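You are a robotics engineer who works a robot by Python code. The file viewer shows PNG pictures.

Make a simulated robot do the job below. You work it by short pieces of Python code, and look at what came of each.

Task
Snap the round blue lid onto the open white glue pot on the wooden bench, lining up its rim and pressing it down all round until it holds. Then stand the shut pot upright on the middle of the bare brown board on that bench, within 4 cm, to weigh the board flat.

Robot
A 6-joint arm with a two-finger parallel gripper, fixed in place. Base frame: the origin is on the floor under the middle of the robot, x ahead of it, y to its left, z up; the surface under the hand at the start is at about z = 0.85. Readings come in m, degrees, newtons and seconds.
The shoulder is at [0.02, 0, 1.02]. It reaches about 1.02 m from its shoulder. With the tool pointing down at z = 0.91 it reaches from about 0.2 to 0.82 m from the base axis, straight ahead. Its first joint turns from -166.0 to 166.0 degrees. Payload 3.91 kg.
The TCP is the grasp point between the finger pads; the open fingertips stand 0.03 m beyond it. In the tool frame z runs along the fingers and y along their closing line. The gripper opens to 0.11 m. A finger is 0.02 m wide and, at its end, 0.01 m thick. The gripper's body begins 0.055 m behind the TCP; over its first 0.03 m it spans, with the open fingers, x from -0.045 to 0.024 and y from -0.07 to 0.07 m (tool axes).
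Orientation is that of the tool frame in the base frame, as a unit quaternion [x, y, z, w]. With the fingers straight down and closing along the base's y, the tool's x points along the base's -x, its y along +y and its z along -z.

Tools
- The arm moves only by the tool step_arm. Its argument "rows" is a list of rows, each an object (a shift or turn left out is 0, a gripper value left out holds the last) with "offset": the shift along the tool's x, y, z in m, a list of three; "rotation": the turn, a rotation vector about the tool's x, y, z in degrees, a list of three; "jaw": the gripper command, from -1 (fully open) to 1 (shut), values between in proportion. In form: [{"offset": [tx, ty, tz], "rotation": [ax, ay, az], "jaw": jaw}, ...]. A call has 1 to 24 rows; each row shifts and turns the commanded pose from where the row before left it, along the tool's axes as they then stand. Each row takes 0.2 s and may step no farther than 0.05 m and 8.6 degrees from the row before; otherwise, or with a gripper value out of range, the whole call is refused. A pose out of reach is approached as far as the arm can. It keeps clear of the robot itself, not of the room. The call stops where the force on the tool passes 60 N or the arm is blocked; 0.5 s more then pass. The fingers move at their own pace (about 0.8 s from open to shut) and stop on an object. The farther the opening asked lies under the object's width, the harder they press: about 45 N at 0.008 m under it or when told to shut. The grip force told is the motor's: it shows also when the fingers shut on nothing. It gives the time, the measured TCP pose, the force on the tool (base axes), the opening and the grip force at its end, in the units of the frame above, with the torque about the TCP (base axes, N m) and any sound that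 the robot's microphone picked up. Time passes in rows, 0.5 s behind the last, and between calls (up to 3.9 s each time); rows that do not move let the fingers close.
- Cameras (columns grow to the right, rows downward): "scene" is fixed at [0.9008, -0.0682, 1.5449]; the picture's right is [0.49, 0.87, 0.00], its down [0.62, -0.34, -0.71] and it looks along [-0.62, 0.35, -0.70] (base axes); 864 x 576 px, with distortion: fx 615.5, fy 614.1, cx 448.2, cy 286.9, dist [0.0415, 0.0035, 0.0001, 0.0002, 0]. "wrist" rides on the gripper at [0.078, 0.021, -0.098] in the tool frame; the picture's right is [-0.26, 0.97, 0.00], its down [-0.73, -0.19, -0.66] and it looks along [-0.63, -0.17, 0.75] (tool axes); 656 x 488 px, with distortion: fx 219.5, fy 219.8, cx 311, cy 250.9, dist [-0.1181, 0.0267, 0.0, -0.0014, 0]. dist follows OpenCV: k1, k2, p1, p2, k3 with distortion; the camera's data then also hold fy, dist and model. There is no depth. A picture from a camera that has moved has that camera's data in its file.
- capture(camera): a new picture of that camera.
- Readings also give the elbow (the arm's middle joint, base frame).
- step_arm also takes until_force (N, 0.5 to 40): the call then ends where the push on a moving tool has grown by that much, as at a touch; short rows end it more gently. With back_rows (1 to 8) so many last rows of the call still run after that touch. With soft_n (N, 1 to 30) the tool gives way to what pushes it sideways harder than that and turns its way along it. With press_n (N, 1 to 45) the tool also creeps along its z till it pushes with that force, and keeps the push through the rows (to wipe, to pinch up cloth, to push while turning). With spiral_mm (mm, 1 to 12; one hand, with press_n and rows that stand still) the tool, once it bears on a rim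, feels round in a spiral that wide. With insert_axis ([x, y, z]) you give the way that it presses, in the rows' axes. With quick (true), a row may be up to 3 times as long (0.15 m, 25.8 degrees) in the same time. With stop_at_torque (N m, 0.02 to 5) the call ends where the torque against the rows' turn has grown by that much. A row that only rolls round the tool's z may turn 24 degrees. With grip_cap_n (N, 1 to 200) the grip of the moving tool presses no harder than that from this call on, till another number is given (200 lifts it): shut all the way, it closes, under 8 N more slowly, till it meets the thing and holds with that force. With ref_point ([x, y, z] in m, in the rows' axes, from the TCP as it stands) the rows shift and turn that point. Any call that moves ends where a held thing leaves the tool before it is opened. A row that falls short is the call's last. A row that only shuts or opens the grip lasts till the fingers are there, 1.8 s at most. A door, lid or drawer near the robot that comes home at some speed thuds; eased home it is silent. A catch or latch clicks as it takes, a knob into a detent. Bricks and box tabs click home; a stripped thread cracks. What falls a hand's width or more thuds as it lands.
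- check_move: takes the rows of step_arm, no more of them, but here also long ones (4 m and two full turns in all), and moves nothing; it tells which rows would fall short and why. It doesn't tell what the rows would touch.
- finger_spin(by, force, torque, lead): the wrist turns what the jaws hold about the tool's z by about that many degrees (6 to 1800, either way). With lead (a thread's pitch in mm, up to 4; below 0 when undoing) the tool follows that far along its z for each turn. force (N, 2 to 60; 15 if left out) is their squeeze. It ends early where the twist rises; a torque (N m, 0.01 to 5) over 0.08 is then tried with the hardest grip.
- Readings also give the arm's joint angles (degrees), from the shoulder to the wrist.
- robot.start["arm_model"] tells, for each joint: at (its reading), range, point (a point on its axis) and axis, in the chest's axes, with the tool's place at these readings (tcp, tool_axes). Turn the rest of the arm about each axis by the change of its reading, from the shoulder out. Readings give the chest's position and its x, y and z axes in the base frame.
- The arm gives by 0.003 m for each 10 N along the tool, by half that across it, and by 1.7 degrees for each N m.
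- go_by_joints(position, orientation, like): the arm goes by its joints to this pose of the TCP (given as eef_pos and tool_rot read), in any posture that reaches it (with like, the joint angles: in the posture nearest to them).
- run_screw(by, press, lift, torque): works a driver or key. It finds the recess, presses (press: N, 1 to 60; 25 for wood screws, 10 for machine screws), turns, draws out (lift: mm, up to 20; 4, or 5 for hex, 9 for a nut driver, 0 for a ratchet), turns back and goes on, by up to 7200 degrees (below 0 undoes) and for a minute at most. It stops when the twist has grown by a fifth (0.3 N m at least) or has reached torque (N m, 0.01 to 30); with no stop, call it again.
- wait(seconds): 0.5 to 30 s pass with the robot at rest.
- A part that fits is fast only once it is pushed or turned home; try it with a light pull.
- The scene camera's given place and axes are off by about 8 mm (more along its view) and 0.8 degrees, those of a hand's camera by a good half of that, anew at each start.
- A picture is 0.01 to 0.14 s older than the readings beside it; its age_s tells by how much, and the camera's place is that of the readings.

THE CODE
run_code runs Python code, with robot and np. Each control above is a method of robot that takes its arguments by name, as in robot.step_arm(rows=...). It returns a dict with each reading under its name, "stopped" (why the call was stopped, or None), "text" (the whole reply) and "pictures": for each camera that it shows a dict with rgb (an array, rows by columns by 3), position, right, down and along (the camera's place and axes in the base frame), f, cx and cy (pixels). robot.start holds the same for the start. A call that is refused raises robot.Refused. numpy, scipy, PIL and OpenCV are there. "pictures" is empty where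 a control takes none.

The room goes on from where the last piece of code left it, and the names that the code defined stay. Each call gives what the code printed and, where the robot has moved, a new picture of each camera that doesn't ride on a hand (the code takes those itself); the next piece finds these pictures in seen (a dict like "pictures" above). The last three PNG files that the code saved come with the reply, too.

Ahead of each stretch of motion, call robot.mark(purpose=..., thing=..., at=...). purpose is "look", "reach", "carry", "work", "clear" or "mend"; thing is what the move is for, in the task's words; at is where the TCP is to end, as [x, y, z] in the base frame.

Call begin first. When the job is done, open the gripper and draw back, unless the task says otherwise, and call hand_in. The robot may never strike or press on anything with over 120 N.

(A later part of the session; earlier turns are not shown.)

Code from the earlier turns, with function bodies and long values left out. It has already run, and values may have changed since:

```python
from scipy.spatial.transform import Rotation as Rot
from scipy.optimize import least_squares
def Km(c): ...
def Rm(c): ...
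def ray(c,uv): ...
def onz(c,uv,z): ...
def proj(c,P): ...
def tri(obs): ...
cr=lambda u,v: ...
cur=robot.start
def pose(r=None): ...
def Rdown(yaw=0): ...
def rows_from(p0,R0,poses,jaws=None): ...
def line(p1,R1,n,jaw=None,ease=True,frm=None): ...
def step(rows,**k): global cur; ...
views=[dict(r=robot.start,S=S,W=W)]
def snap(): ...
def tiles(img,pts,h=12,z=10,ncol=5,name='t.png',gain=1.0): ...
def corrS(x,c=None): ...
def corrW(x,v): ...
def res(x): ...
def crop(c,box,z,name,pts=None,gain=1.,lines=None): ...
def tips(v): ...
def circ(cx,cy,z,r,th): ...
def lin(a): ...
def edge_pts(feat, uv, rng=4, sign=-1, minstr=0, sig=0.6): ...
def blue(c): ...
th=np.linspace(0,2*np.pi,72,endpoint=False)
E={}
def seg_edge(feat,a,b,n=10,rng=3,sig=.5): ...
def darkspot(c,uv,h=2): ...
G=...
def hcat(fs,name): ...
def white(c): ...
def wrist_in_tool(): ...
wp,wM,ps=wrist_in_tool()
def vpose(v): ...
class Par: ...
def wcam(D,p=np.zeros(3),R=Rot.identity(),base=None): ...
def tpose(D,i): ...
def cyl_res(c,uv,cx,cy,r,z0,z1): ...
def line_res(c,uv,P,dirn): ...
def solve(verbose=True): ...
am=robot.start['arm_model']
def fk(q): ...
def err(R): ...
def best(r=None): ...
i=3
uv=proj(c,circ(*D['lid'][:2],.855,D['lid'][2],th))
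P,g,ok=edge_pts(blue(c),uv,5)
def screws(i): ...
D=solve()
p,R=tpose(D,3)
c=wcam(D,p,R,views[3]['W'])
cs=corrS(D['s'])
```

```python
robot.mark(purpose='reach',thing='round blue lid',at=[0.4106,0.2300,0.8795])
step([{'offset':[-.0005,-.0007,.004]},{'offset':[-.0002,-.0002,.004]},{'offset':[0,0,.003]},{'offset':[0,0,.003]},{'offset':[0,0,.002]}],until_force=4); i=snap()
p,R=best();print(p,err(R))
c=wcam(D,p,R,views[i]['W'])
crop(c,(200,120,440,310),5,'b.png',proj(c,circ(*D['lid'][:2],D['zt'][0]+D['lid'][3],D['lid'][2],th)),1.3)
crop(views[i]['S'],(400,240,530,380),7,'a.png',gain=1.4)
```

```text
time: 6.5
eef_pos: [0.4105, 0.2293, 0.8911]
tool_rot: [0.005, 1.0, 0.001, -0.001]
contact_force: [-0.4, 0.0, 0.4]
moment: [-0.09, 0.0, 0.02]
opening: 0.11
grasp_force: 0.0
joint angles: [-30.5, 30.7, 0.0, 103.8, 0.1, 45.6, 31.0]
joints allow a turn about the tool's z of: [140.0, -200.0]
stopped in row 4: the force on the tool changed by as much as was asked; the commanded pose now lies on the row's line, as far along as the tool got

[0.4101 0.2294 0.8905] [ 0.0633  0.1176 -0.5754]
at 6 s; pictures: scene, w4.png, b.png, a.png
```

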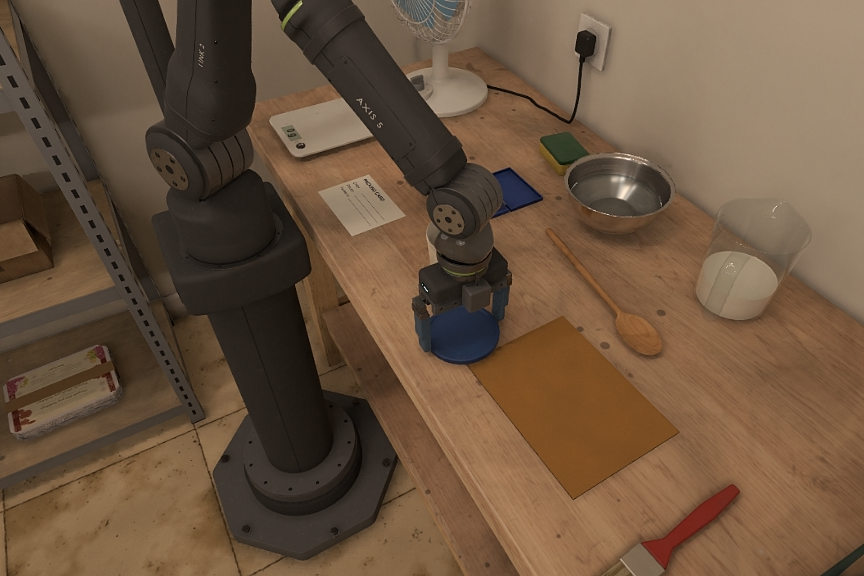

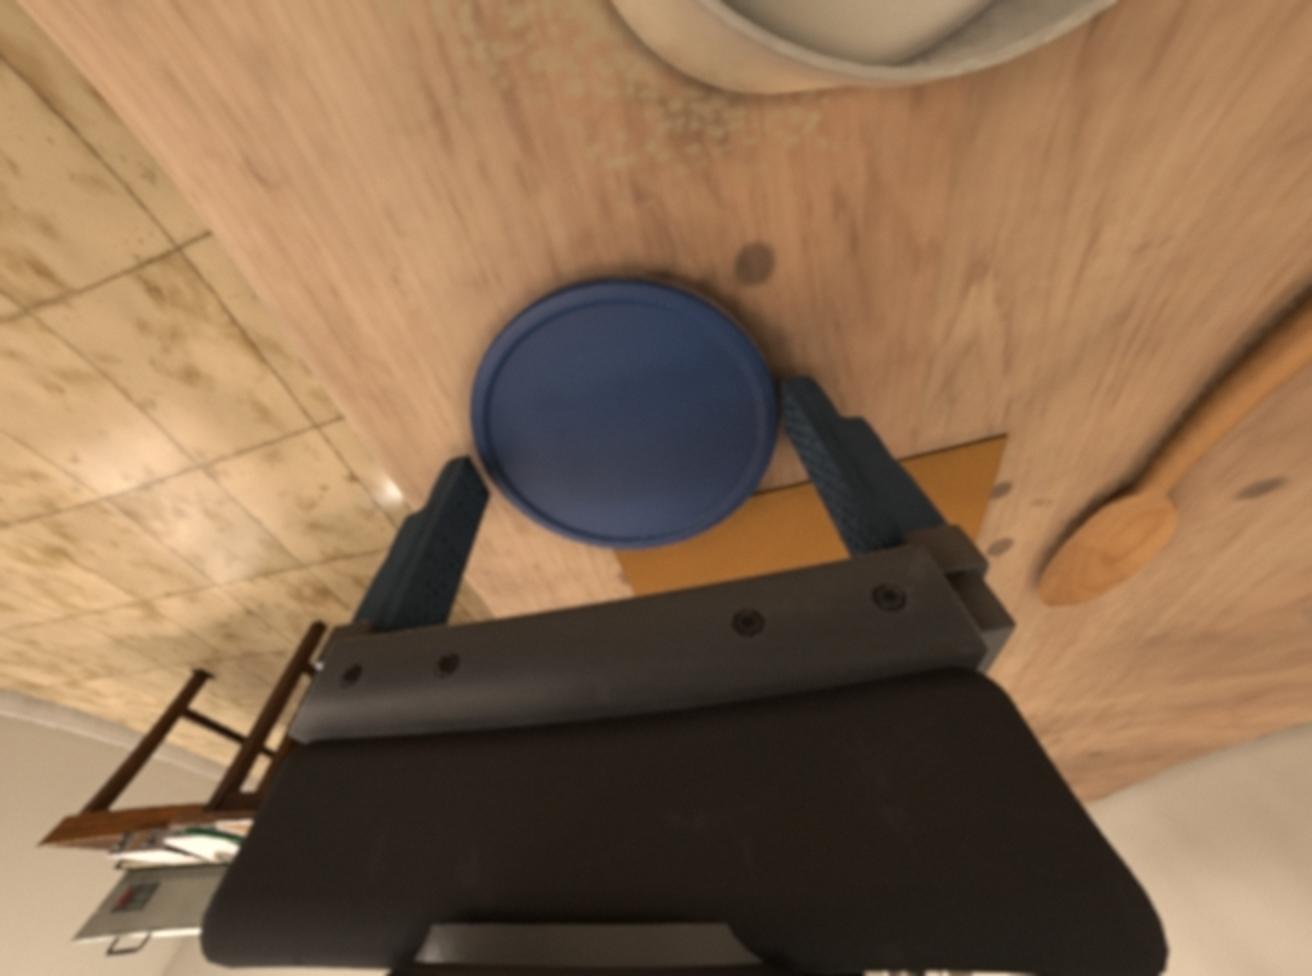

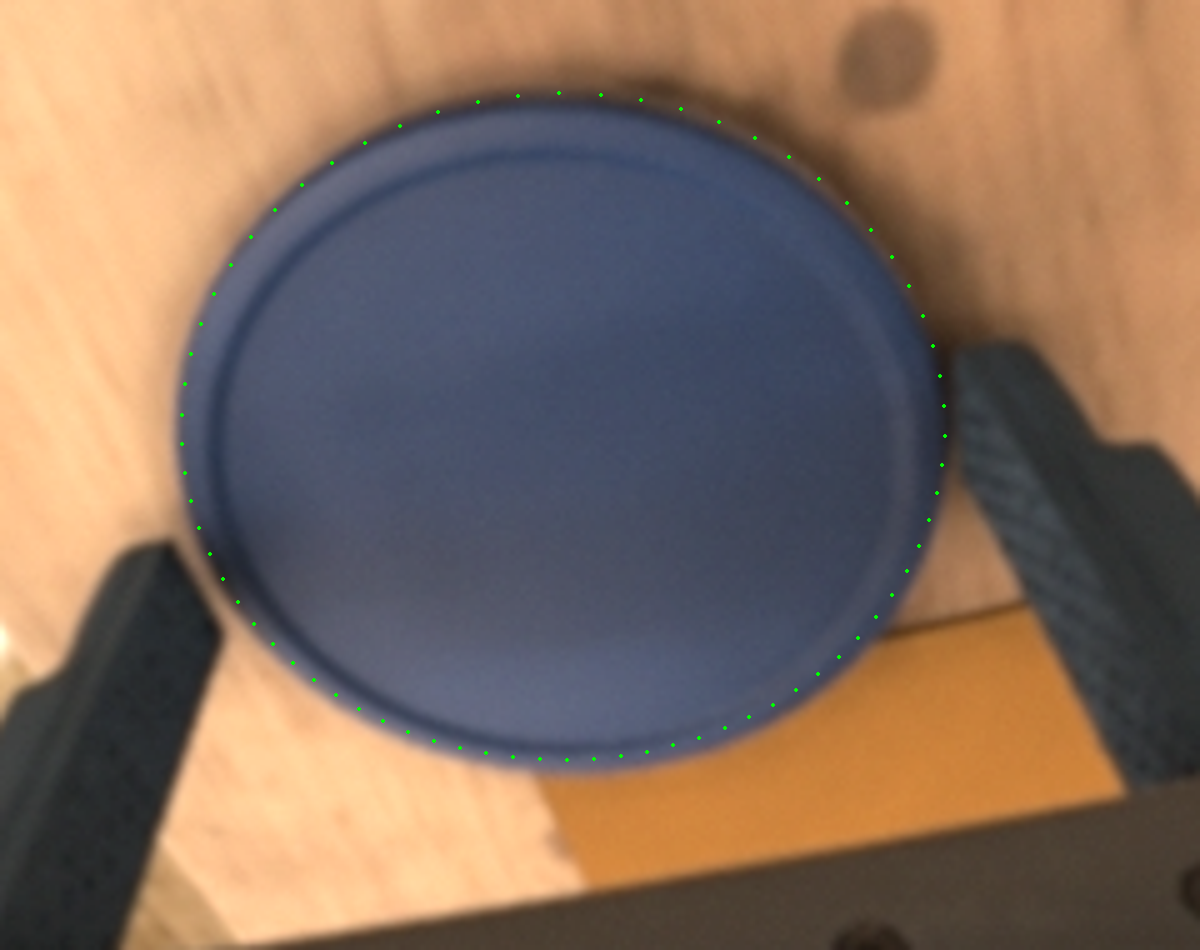

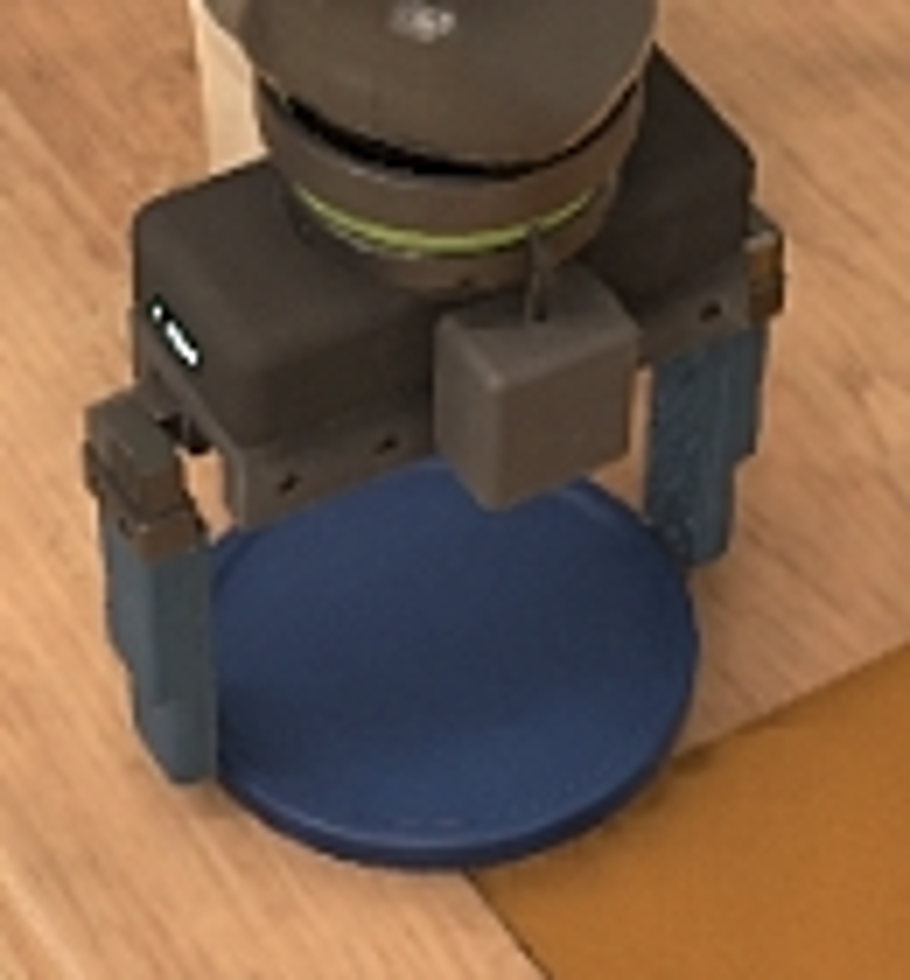

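```python
def avgcap(cam,n=6):
    cs_=[robot.capture(camera=cam)['pictures'][cam] for _ in range(n)];c=dict(cs_[0]);c['rgb']=np.mean([k['rgb'].astype(float) for k in cs_],0);return c
views[4]['W']=avgcap('wrist');views[4]['S']=avgcap('scene')
for i in (0,3,4):
    c=corrS(D['s'],views[i]['S']);uv=proj(c,circ(*D['lid'][:2],.852,D['lid'][2],th));P,g,ok=edge_pts(blue(c),uv,4)
    print(i,(cyl_res(c,P,*D['lid'][:3],D['zt'][0]+.0005,D['zt'][0]+D['lid'][3])*1000).round(1)[::2])
p,R=best();c=wcam(D,p,R,views[4]['W'])
F={n:proj(c,np.r_[D[n],D['zt']])[0] for n in ('k5','b1','k4','k3')}
tiles(c['rgb'],F,name='c.png',h=15)
crop(c,(220,205,280,265),10,'c1.png',gain=1.5);crop(c,(360,165,420,225),10,'c2.png',gain=2);hcat(['c1.png','c2.png'],'b.png')
crop(views[4]['S'],(405,320,455,370),12,'c1.png',gain=2);crop(views[4]['S'],(470,290,520,340),12,'c2.png',gain=2);hcat(['c1.png','c2.png'],'a.png')
```

```text
0 [-0.9 -0.8 -0.4 -0.7 -0.4 -0.1  0.6  0.1  0.2  0.   0.1  0.2 -0.  -0.8
 -0.1 -0.7 -0.5 -0.7 -0.5 -0.3 -0.1  0.2  0.2  0.7  0.6  0.5  0.6  0.2
  0.1 -0.  -0.3 -0.1 -0.7 -0.6 -0.9 -0.9]
3 [-0.9 -0.8 -0.4 -0.7 -0.4 -0.1  0.4  0.1  0.2  0.2  0.1  0.  -0.  -7.6
 -8.  -0.7 -0.7 -1.7 -1.9 -1.2 -0.1 -4.2 -4.9  5.1  4.8  1.2 -6.6  0.7
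  0.3 -0.  -0.3 -0.1 -0.7 -0.6 -0.9 -0.9]
4 [ -1.6  -1.6  -1.5  -1.5  -0.8  -0.3   0.4   0.2   1.1   2.3   1.5   2.6
  -4.8 -11.9 -12.2  -5.2   4.1  -8.1  -8.3  -6.8  -0.1  -4.   -4.8   5.1
   4.8   5.3  -6.6  -3.5   0.5   0.1  -0.1   0.1  -0.5  -0.6  -0.9  -1.6]
at 6 s; pictures: c.png, b.png, a.png
```

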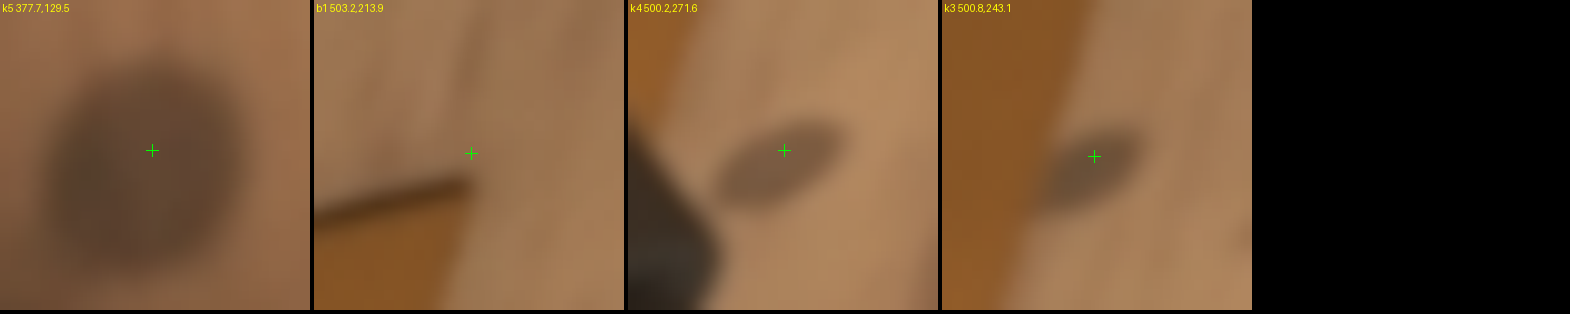

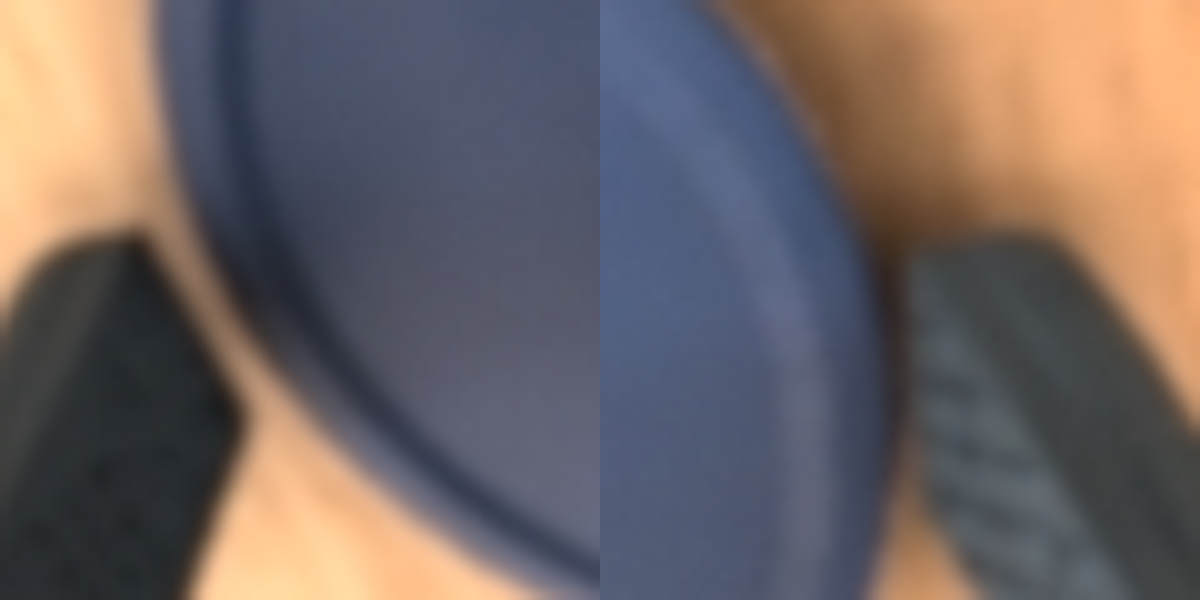

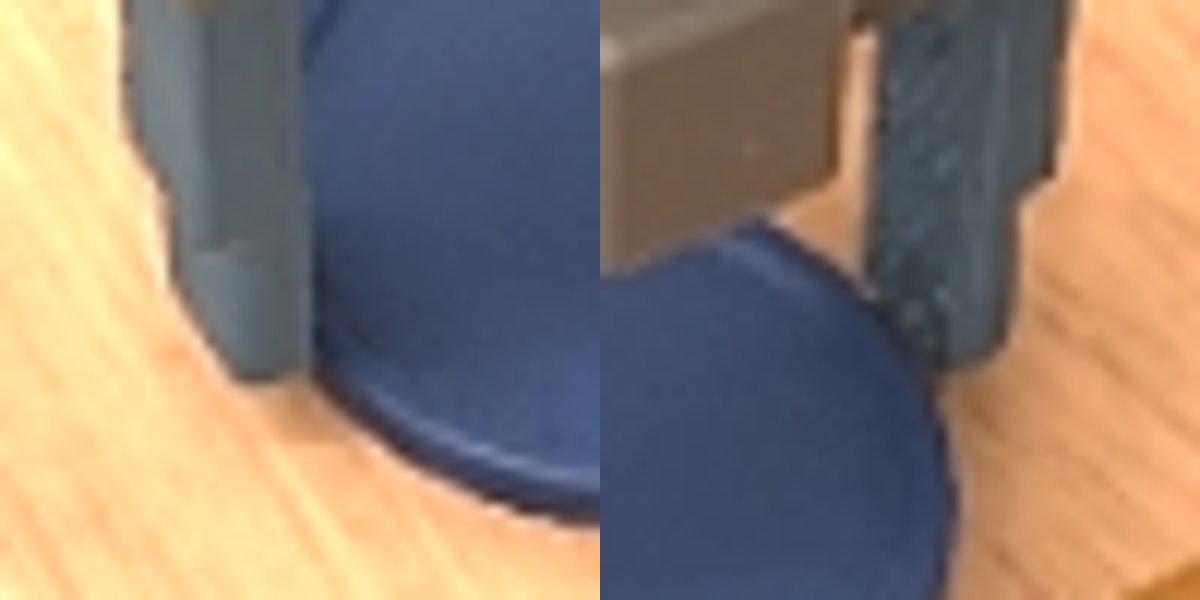

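```python
robot.mark(purpose='mend',thing='round blue lid',at=[0.4106,0.2286,0.8925])
step([{'offset':[0,0,-.0015]},{'offset':[-.0005,-.0009,-.0005]}]); i=snap()
def lid_tool(i,r=None,h=.0085,show=True,z0=None):
    ct=wcam(D,base=views[i]['W']);p,R=best(views[i]['r']);q=R.inv().apply(np.r_[D['lid'][:2],.858]-p) if z0 is None else np.array([0,0,z0])
    uv=proj(ct,circ(q[0],q[1],q[2],.0535,th));a=ct['rgb'].astype(float);P,g,ok=edge_pts(a[...,2]-a[...,0],uv,6)
    m=ok&(g>.5*np.median(g))&(np.abs(np.sin(th))<.96);P=P[m]
    f=lambda x:cyl_res(ct,P,x[0],x[1],r or D['lid'][2],x[2],x[2]+h)*1000
    o=least_squares(f,q,x_scale=.01,loss='soft_l1',f_scale=.3);print('lid in tool',o.x,'rms',o.fun.std().round(2))
    if show:crop(ct,(200,120,440,310),5,'b.png',P,1.3)
    return o.x
for k in (3,4,5):lid_tool(k)
p,R=best();print(p,err(R))
c=corrS(D['s'],views[i]['S']);uv=proj(c,circ(*D['lid'][:2],.852,D['lid'][2],th));P,g,ok=edge_pts(blue(c),uv,4)
print(i,(cyl_res(c,P,*D['lid'][:3],D['zt'][0]+.0005,D['zt'][0]+D['lid'][3])*1000).round(1)[::2])
```

```text
time: 7.1
eef_pos: [0.4102, 0.2298, 0.892]
tool_rot: [0.005, 1.0, 0.002, -0.001]
contact_force: [-0.2, -0.6, 0.2]
moment: [-0.04, 0.02, 0.05]
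opening: 0.11
grasp_force: 0.1
joint angles: [-30.4, 30.5, 0.0, 103.7, 0.3, 45.8, 30.7]
joints allow a turn about the tool's z of: [140.0, -200.0]

lid in tool [-0.001  -0.001   0.0392] rms 0.29
lid in tool [-0.0016  0.0002  0.0312] rms 0.81
lid in tool [-0.0004  0.0001  0.0342] rms 0.29
[0.4103 0.2297 0.8919] [ 0.2081  0.1111 -0.5449]
5 [ -1.1  -0.8  -0.6  -0.4  -0.5  -0.3   0.4  -0.1   0.5   0.2  -0.    0.
  -0.8 -11.7 -12.2  -1.1  -8.   -7.1  -7.2  -5.3  -0.3  -0.2  -4.8  -6.6
   4.9   5.3  -6.6  -3.5   0.1  -0.2  -0.3  -0.1  -0.7  -0.6  -0.9  -0.9]
at 7 s; pictures: scene, w5.png, b.png
```

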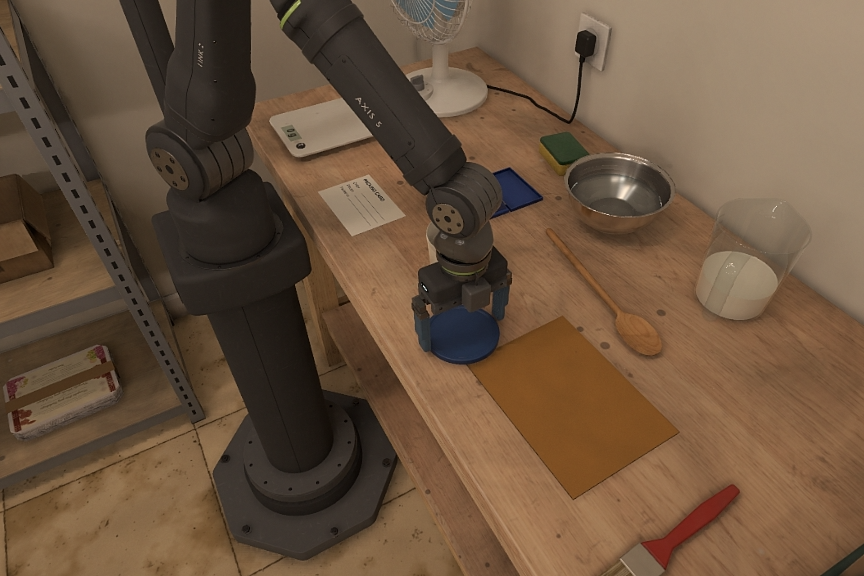

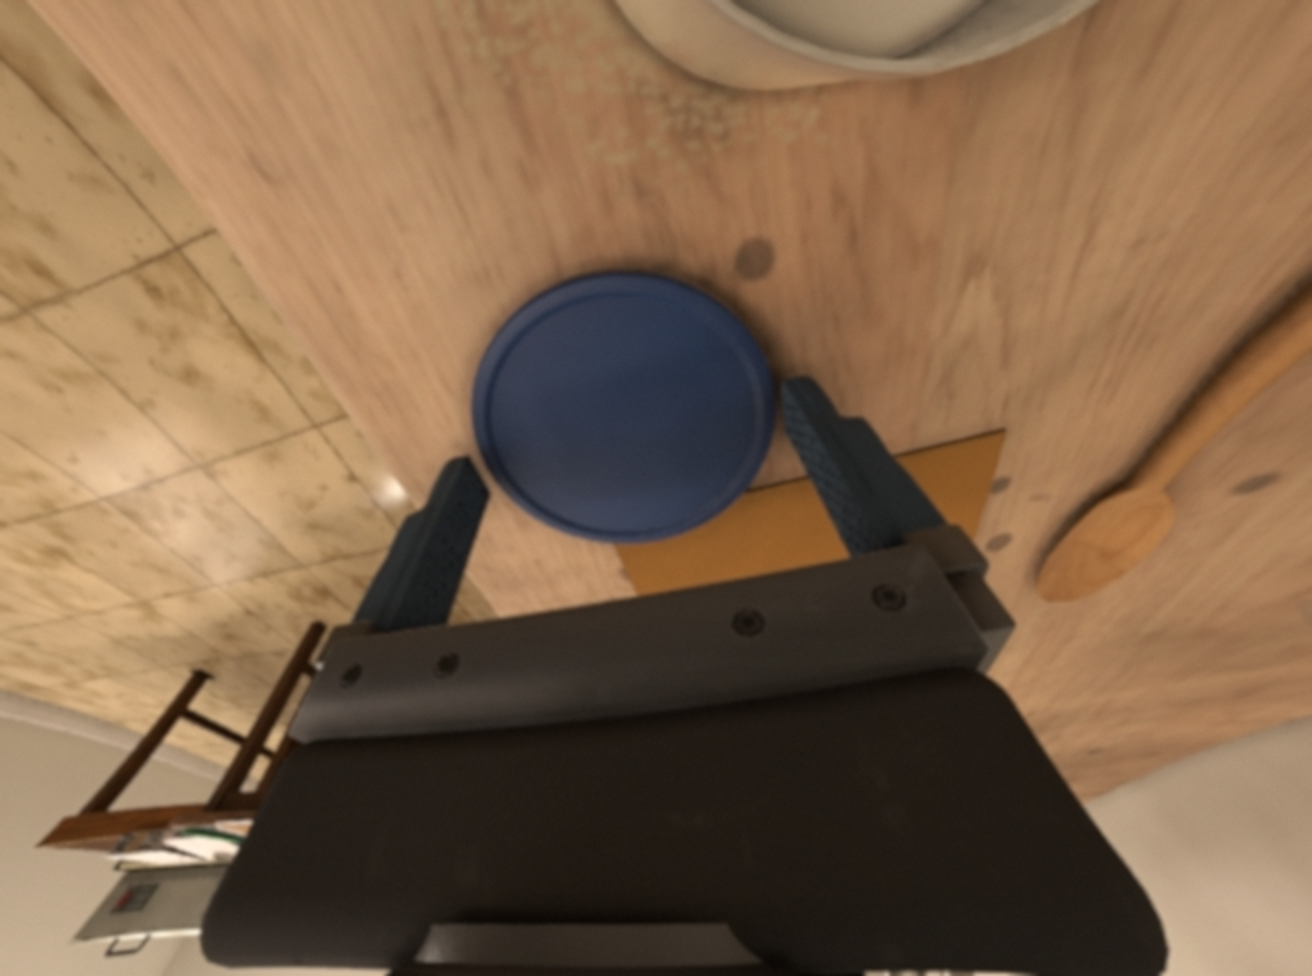

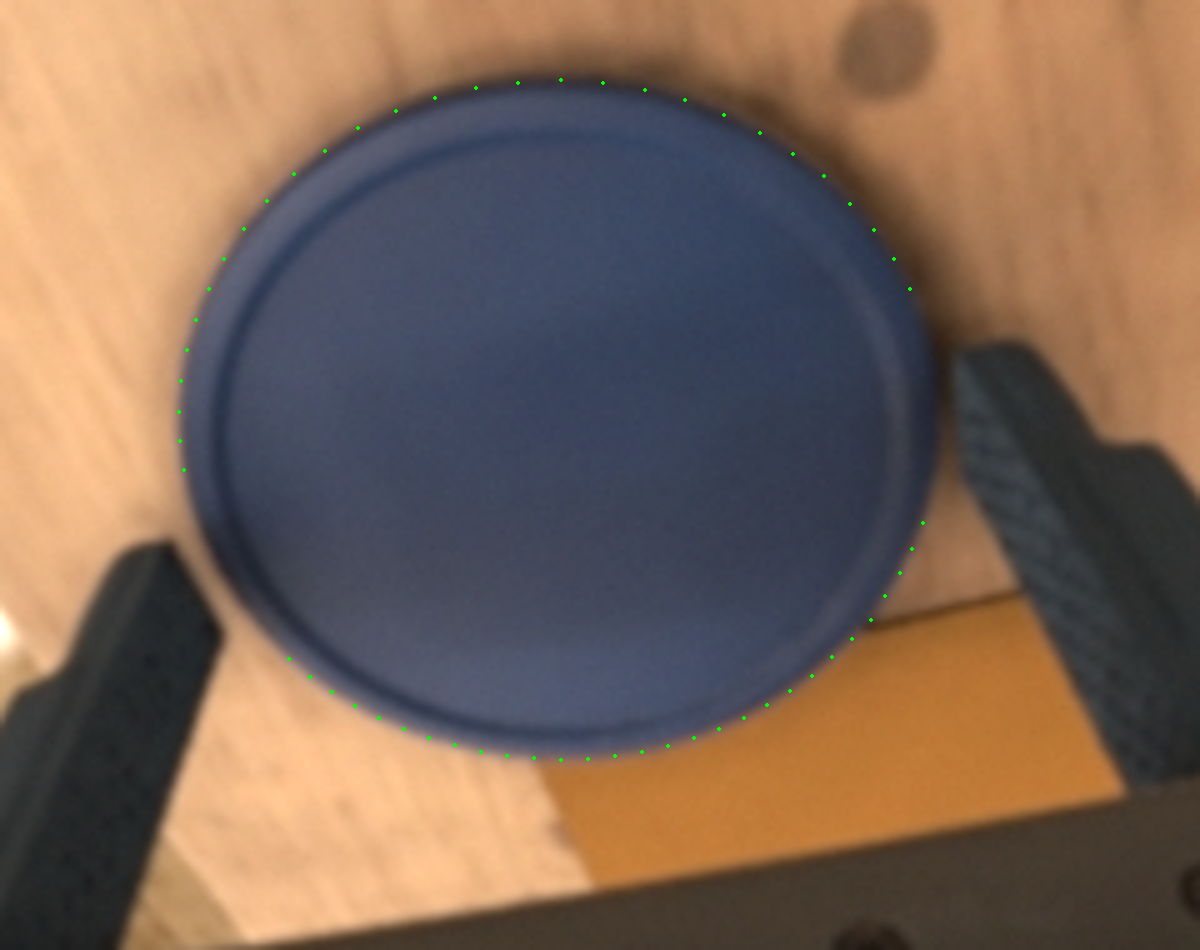

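```python
print('bench edge',onz(cs,[(390,366),(470,505),(312,243)],.85))
robot.mark(purpose='reach',thing='round blue lid',at=[0.3875,0.2297,0.881])
step([{'offset':[.008,0,-.0005]},{'offset':[.009,0,0]},{'offset':[.005,0,.001]},{'offset':[.001,0,.003]},{'offset':[0,0,.003]},{'offset':[0,0,.002]},{'offset':[0,0,.0015]},{'offset':[0,0,.0015]},{'offset':[0,0,.0015]},{'offset':[0,0,.001]},{'offset':[0,0,.001]},{'offset':[0,0,.001]}],until_force=3); i=snap()
p,R=best();print(p,err(R));lid_tool(i)
crop(views[i]['S'],(400,240,530,380),7,'a.png',gain=1.4)
```

```text
bench edge [[0.4111 0.1141 0.85  ]
 [0.6376 0.1081 0.85  ]
 [0.1133 0.1119 0.85  ]]
time: 9.9
eef_pos: [0.3876, 0.2293, 0.88]
tool_rot: [0.005, 1.0, 0.002, -0.001]
contact_force: [0.3, -0.1, 1.8]
moment: [-0.03, 0.0, -0.01]
opening: 0.11
grasp_force: 0.0
joint angles: [-32.0, 29.9, 0.0, 107.3, 0.2, 42.8, 32.4]
joints allow a turn about the tool's z of: [140.0, -200.0]
stopped in row 10: the force on the tool changed by as much as was asked; the commanded pose now lies on the row's line, as far along as the tool got

[0.3873 0.2294 0.8801] [ 0.173   0.0927 -0.5637]
lid in tool [-0.0244 -0.0003  0.0234] rms 0.84
at 10 s; pictures: scene, w6.png, b.png, a.png
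```

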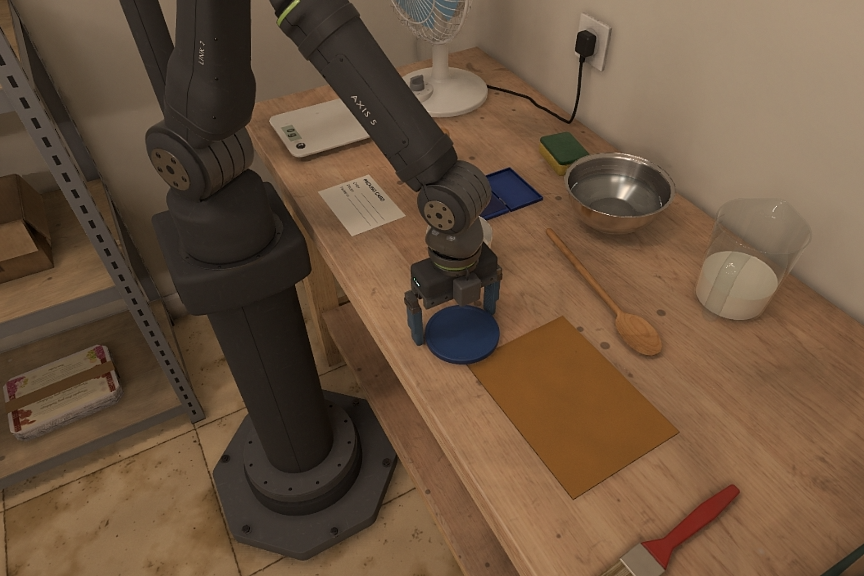

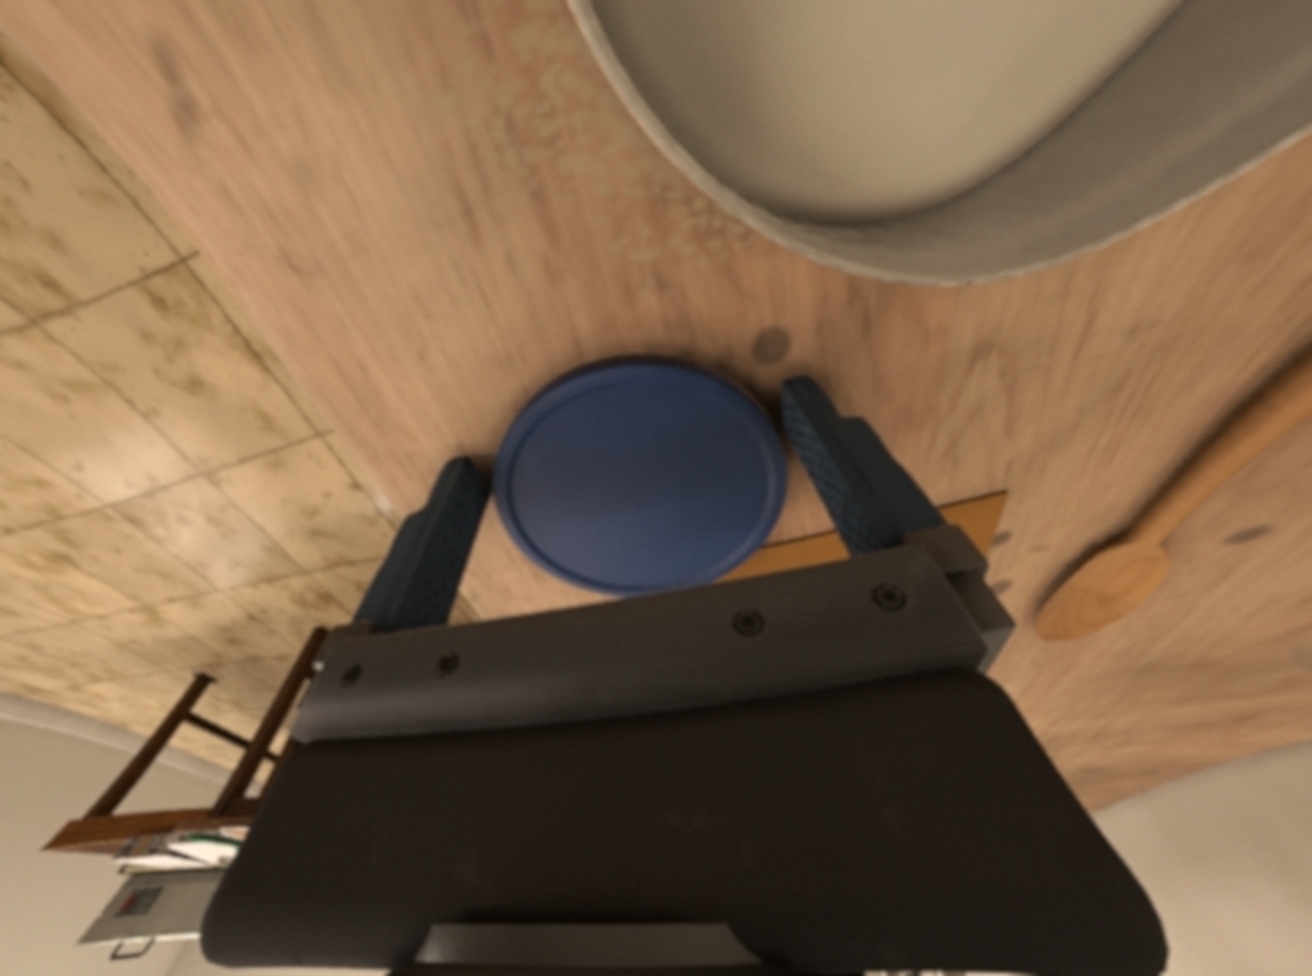

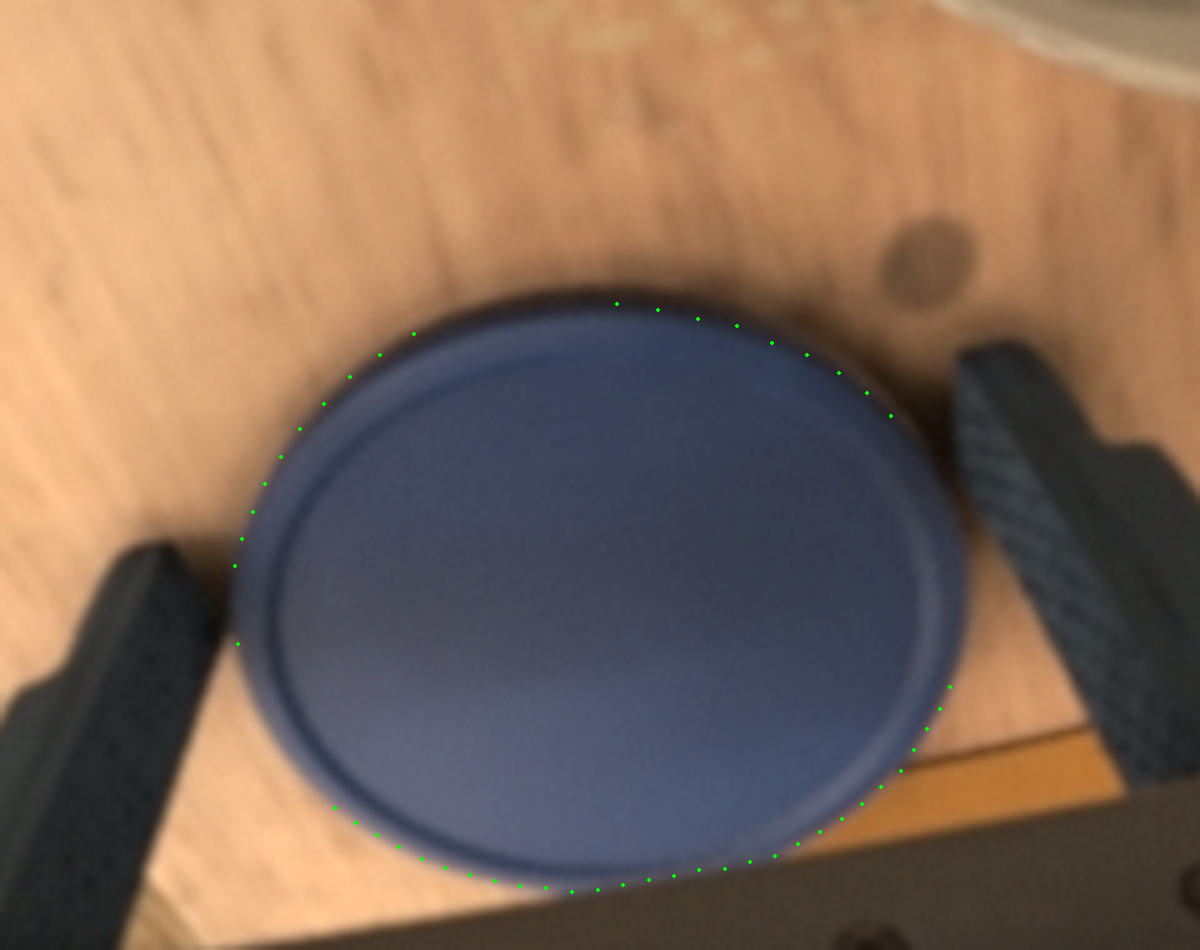

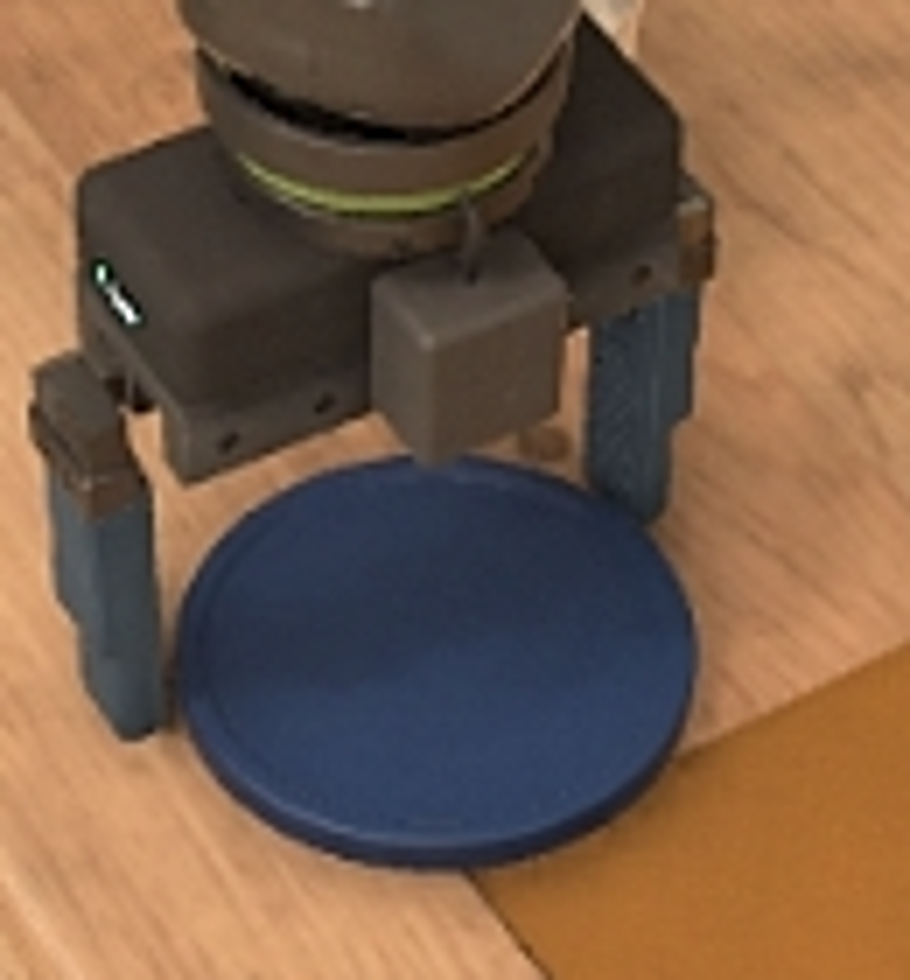

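```python
robot.mark(purpose='reach',thing='round blue lid',at=[0.4106,0.2292,0.881])
step([{'offset':[0,0,-.0015]},{'offset':[-.005,-.0002,0]},{'offset':[-.006,0,0]},{'offset':[-.005,0,0]},{'offset':[-.004,0,0]},{'offset':[-.0035,0,0]}],until_force=5); i=snap()
p,R=best();print(p,err(R));lid_tool(i)
crop(views[i]['S'],(400,240,530,380),7,'a.png',E['lid','S'],gain=1.4)
```

```text
time: 11.5
eef_pos: [0.4115, 0.2293, 0.8805]
tool_rot: [0.004, 1.0, 0.001, -0.001]
contact_force: [0.0, -0.6, 1.1]
moment: [0.0, 0.05, -0.01]
opening: 0.11
grasp_force: 0.0
joint angles: [-30.3, 31.7, 0.0, 103.9, 0.3, 44.4, 30.7]
joints allow a turn about the tool's z of: [140.0, -200.0]

[0.4113 0.2292 0.8809] [ 0.1486  0.1097 -0.5402]
lid in tool [-0.0014  0.0008  0.0218] rms 1.7
at 12 s; pictures: scene, w7.png, b.png, a.png
```

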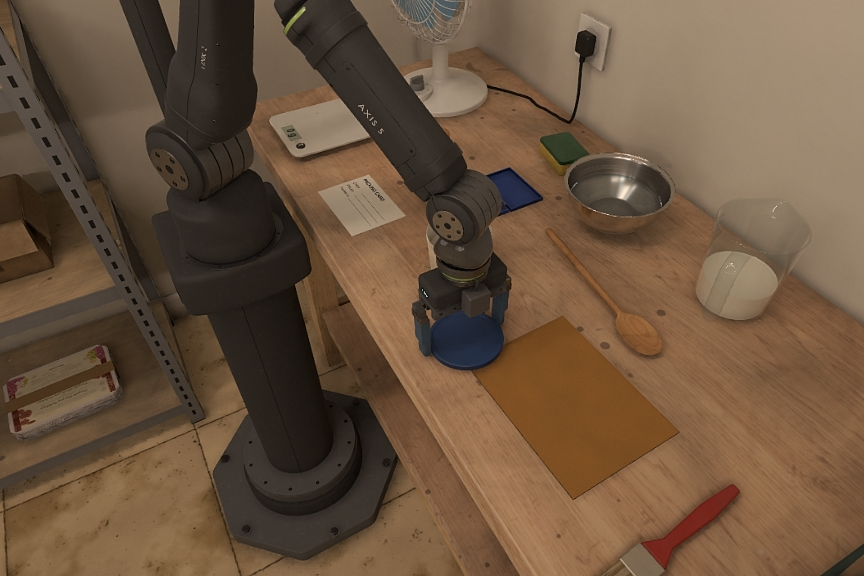

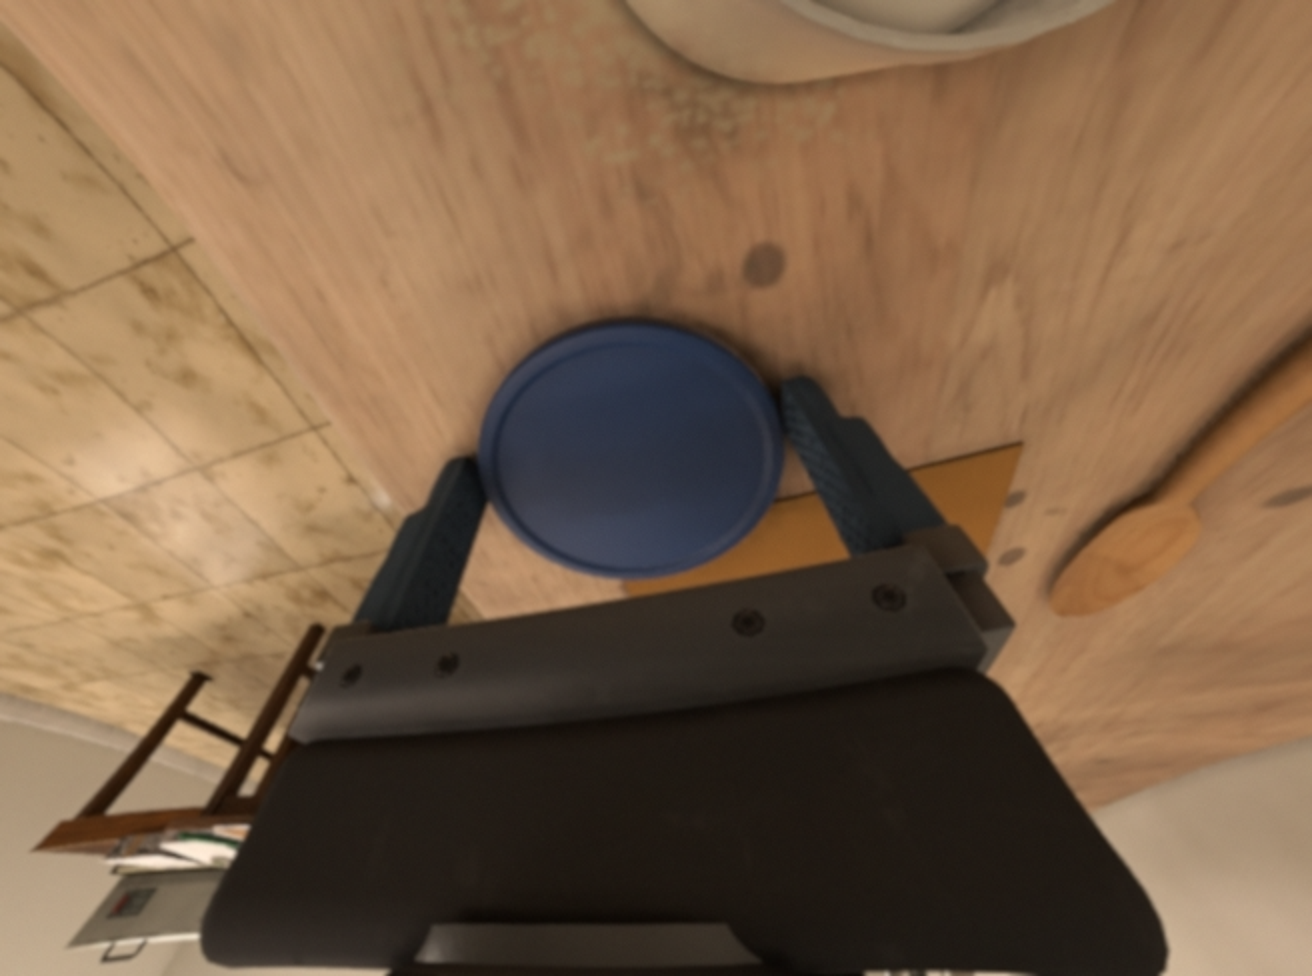

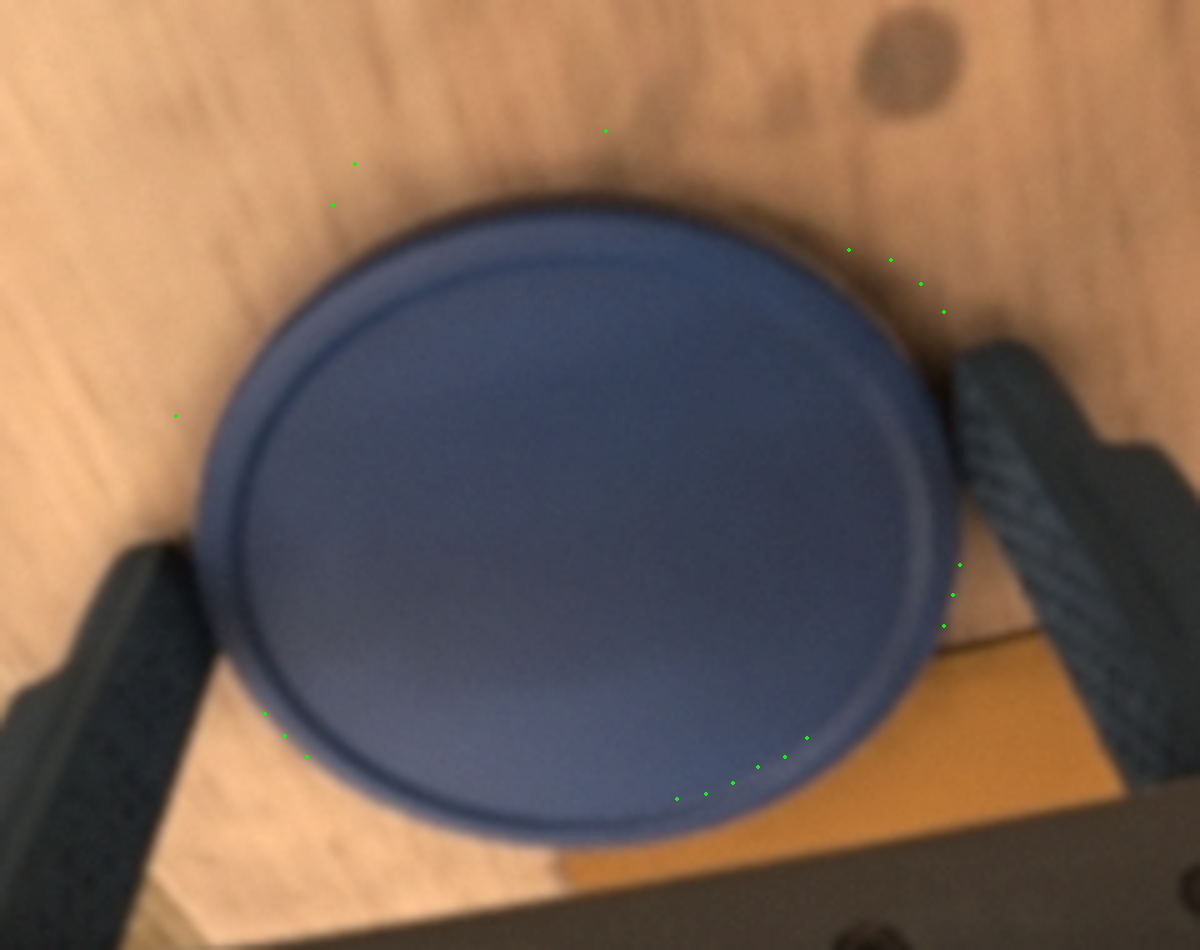

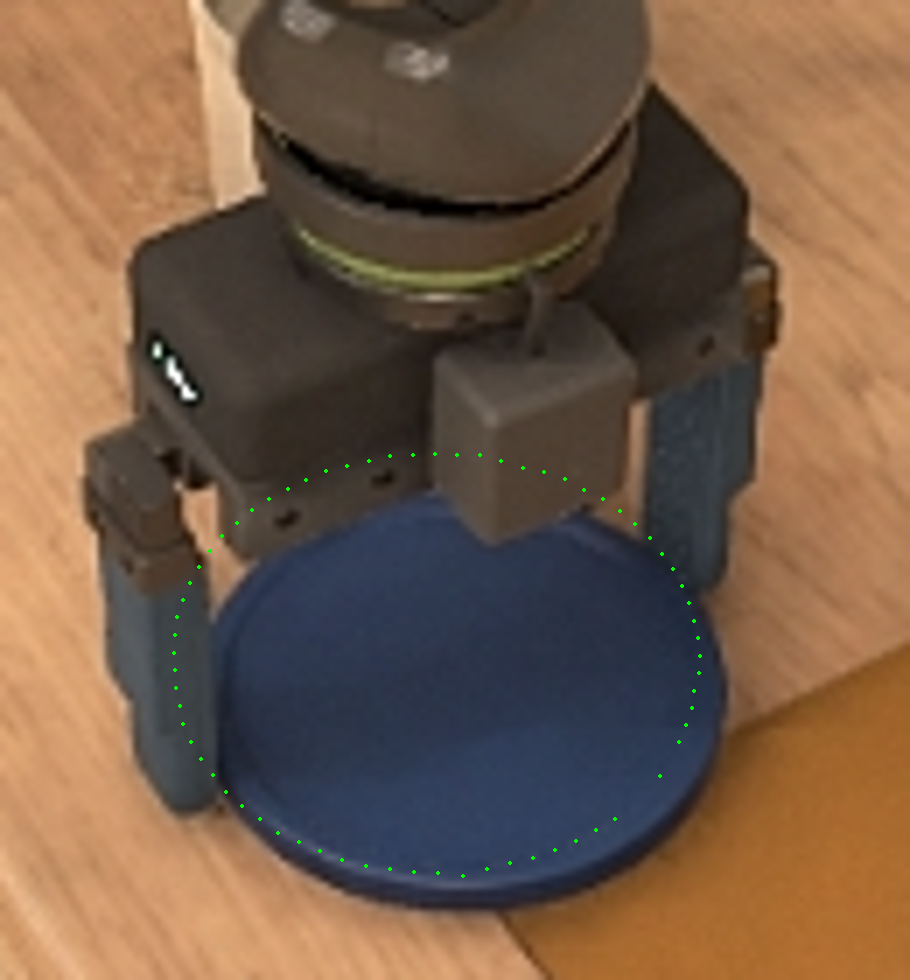

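```python
def lid_tool(i,q=(-.014,0,.022),r=None,h=.0085,show=True,ex=.93):
    ct=wcam(D,base=views[i]['W']);q=np.array(q)
    for rng in (8,3):
        uv=proj(ct,circ(q[0],q[1],q[2]+.002,.0538,th));a=ct['rgb'].astype(float);P,g,ok=edge_pts(a[...,2]-1.5*a[...,0],uv,rng)
        m=ok&(g>.5*np.median(g))&(np.abs(q[0]+.0538*np.cos(th))>.016);P=P[m]
        f=lambda x:cyl_res(ct,P,x[0],x[1],r or D['lid'][2],x[2],x[2]+h)*1000
        o=least_squares(f,q,x_scale=.01,loss='soft_l1',f_scale=.3);q=o.x
    print('lid in tool',o.x,'rms',o.fun.std().round(2))
    if show:crop(ct,(200,120,440,310),5,'b.png',P,1.3)
    return o.x
lid_tool(7)
robot.mark(purpose='reach',thing='round blue lid',at=[0.4113,0.2292,0.8814])
step([{'offset':[0,0,-.0005],'jaw':1},{},{},{},{},{}],grip_cap_n=20); i=snap();lid_tool(i)
```

```text
lid in tool [-0.0123 -0.0003  0.0238] rms 0.36
time: 13.1
eef_pos: [0.4096, 0.2288, 0.8831]
tool_rot: [0.004, 1.0, 0.0, -0.001]
contact_force: [0.3, -1.2, -0.6]
mean force: [-0.08, 0.01, 0.04]
moment: [-0.01, 0.02, 0.01]
opening: 0.1091
grasp_force: 16.5
joint angles: [-30.3, 31.5, 0.0, 103.9, 0.3, 44.6, 30.7]
joints allow a turn about the tool's z of: [140.0, -200.0]

lid in tool [-0.0124 -0.0004  0.0239] rms 0.39
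at 13 s; pictures: scene, w8.png, b.png
```

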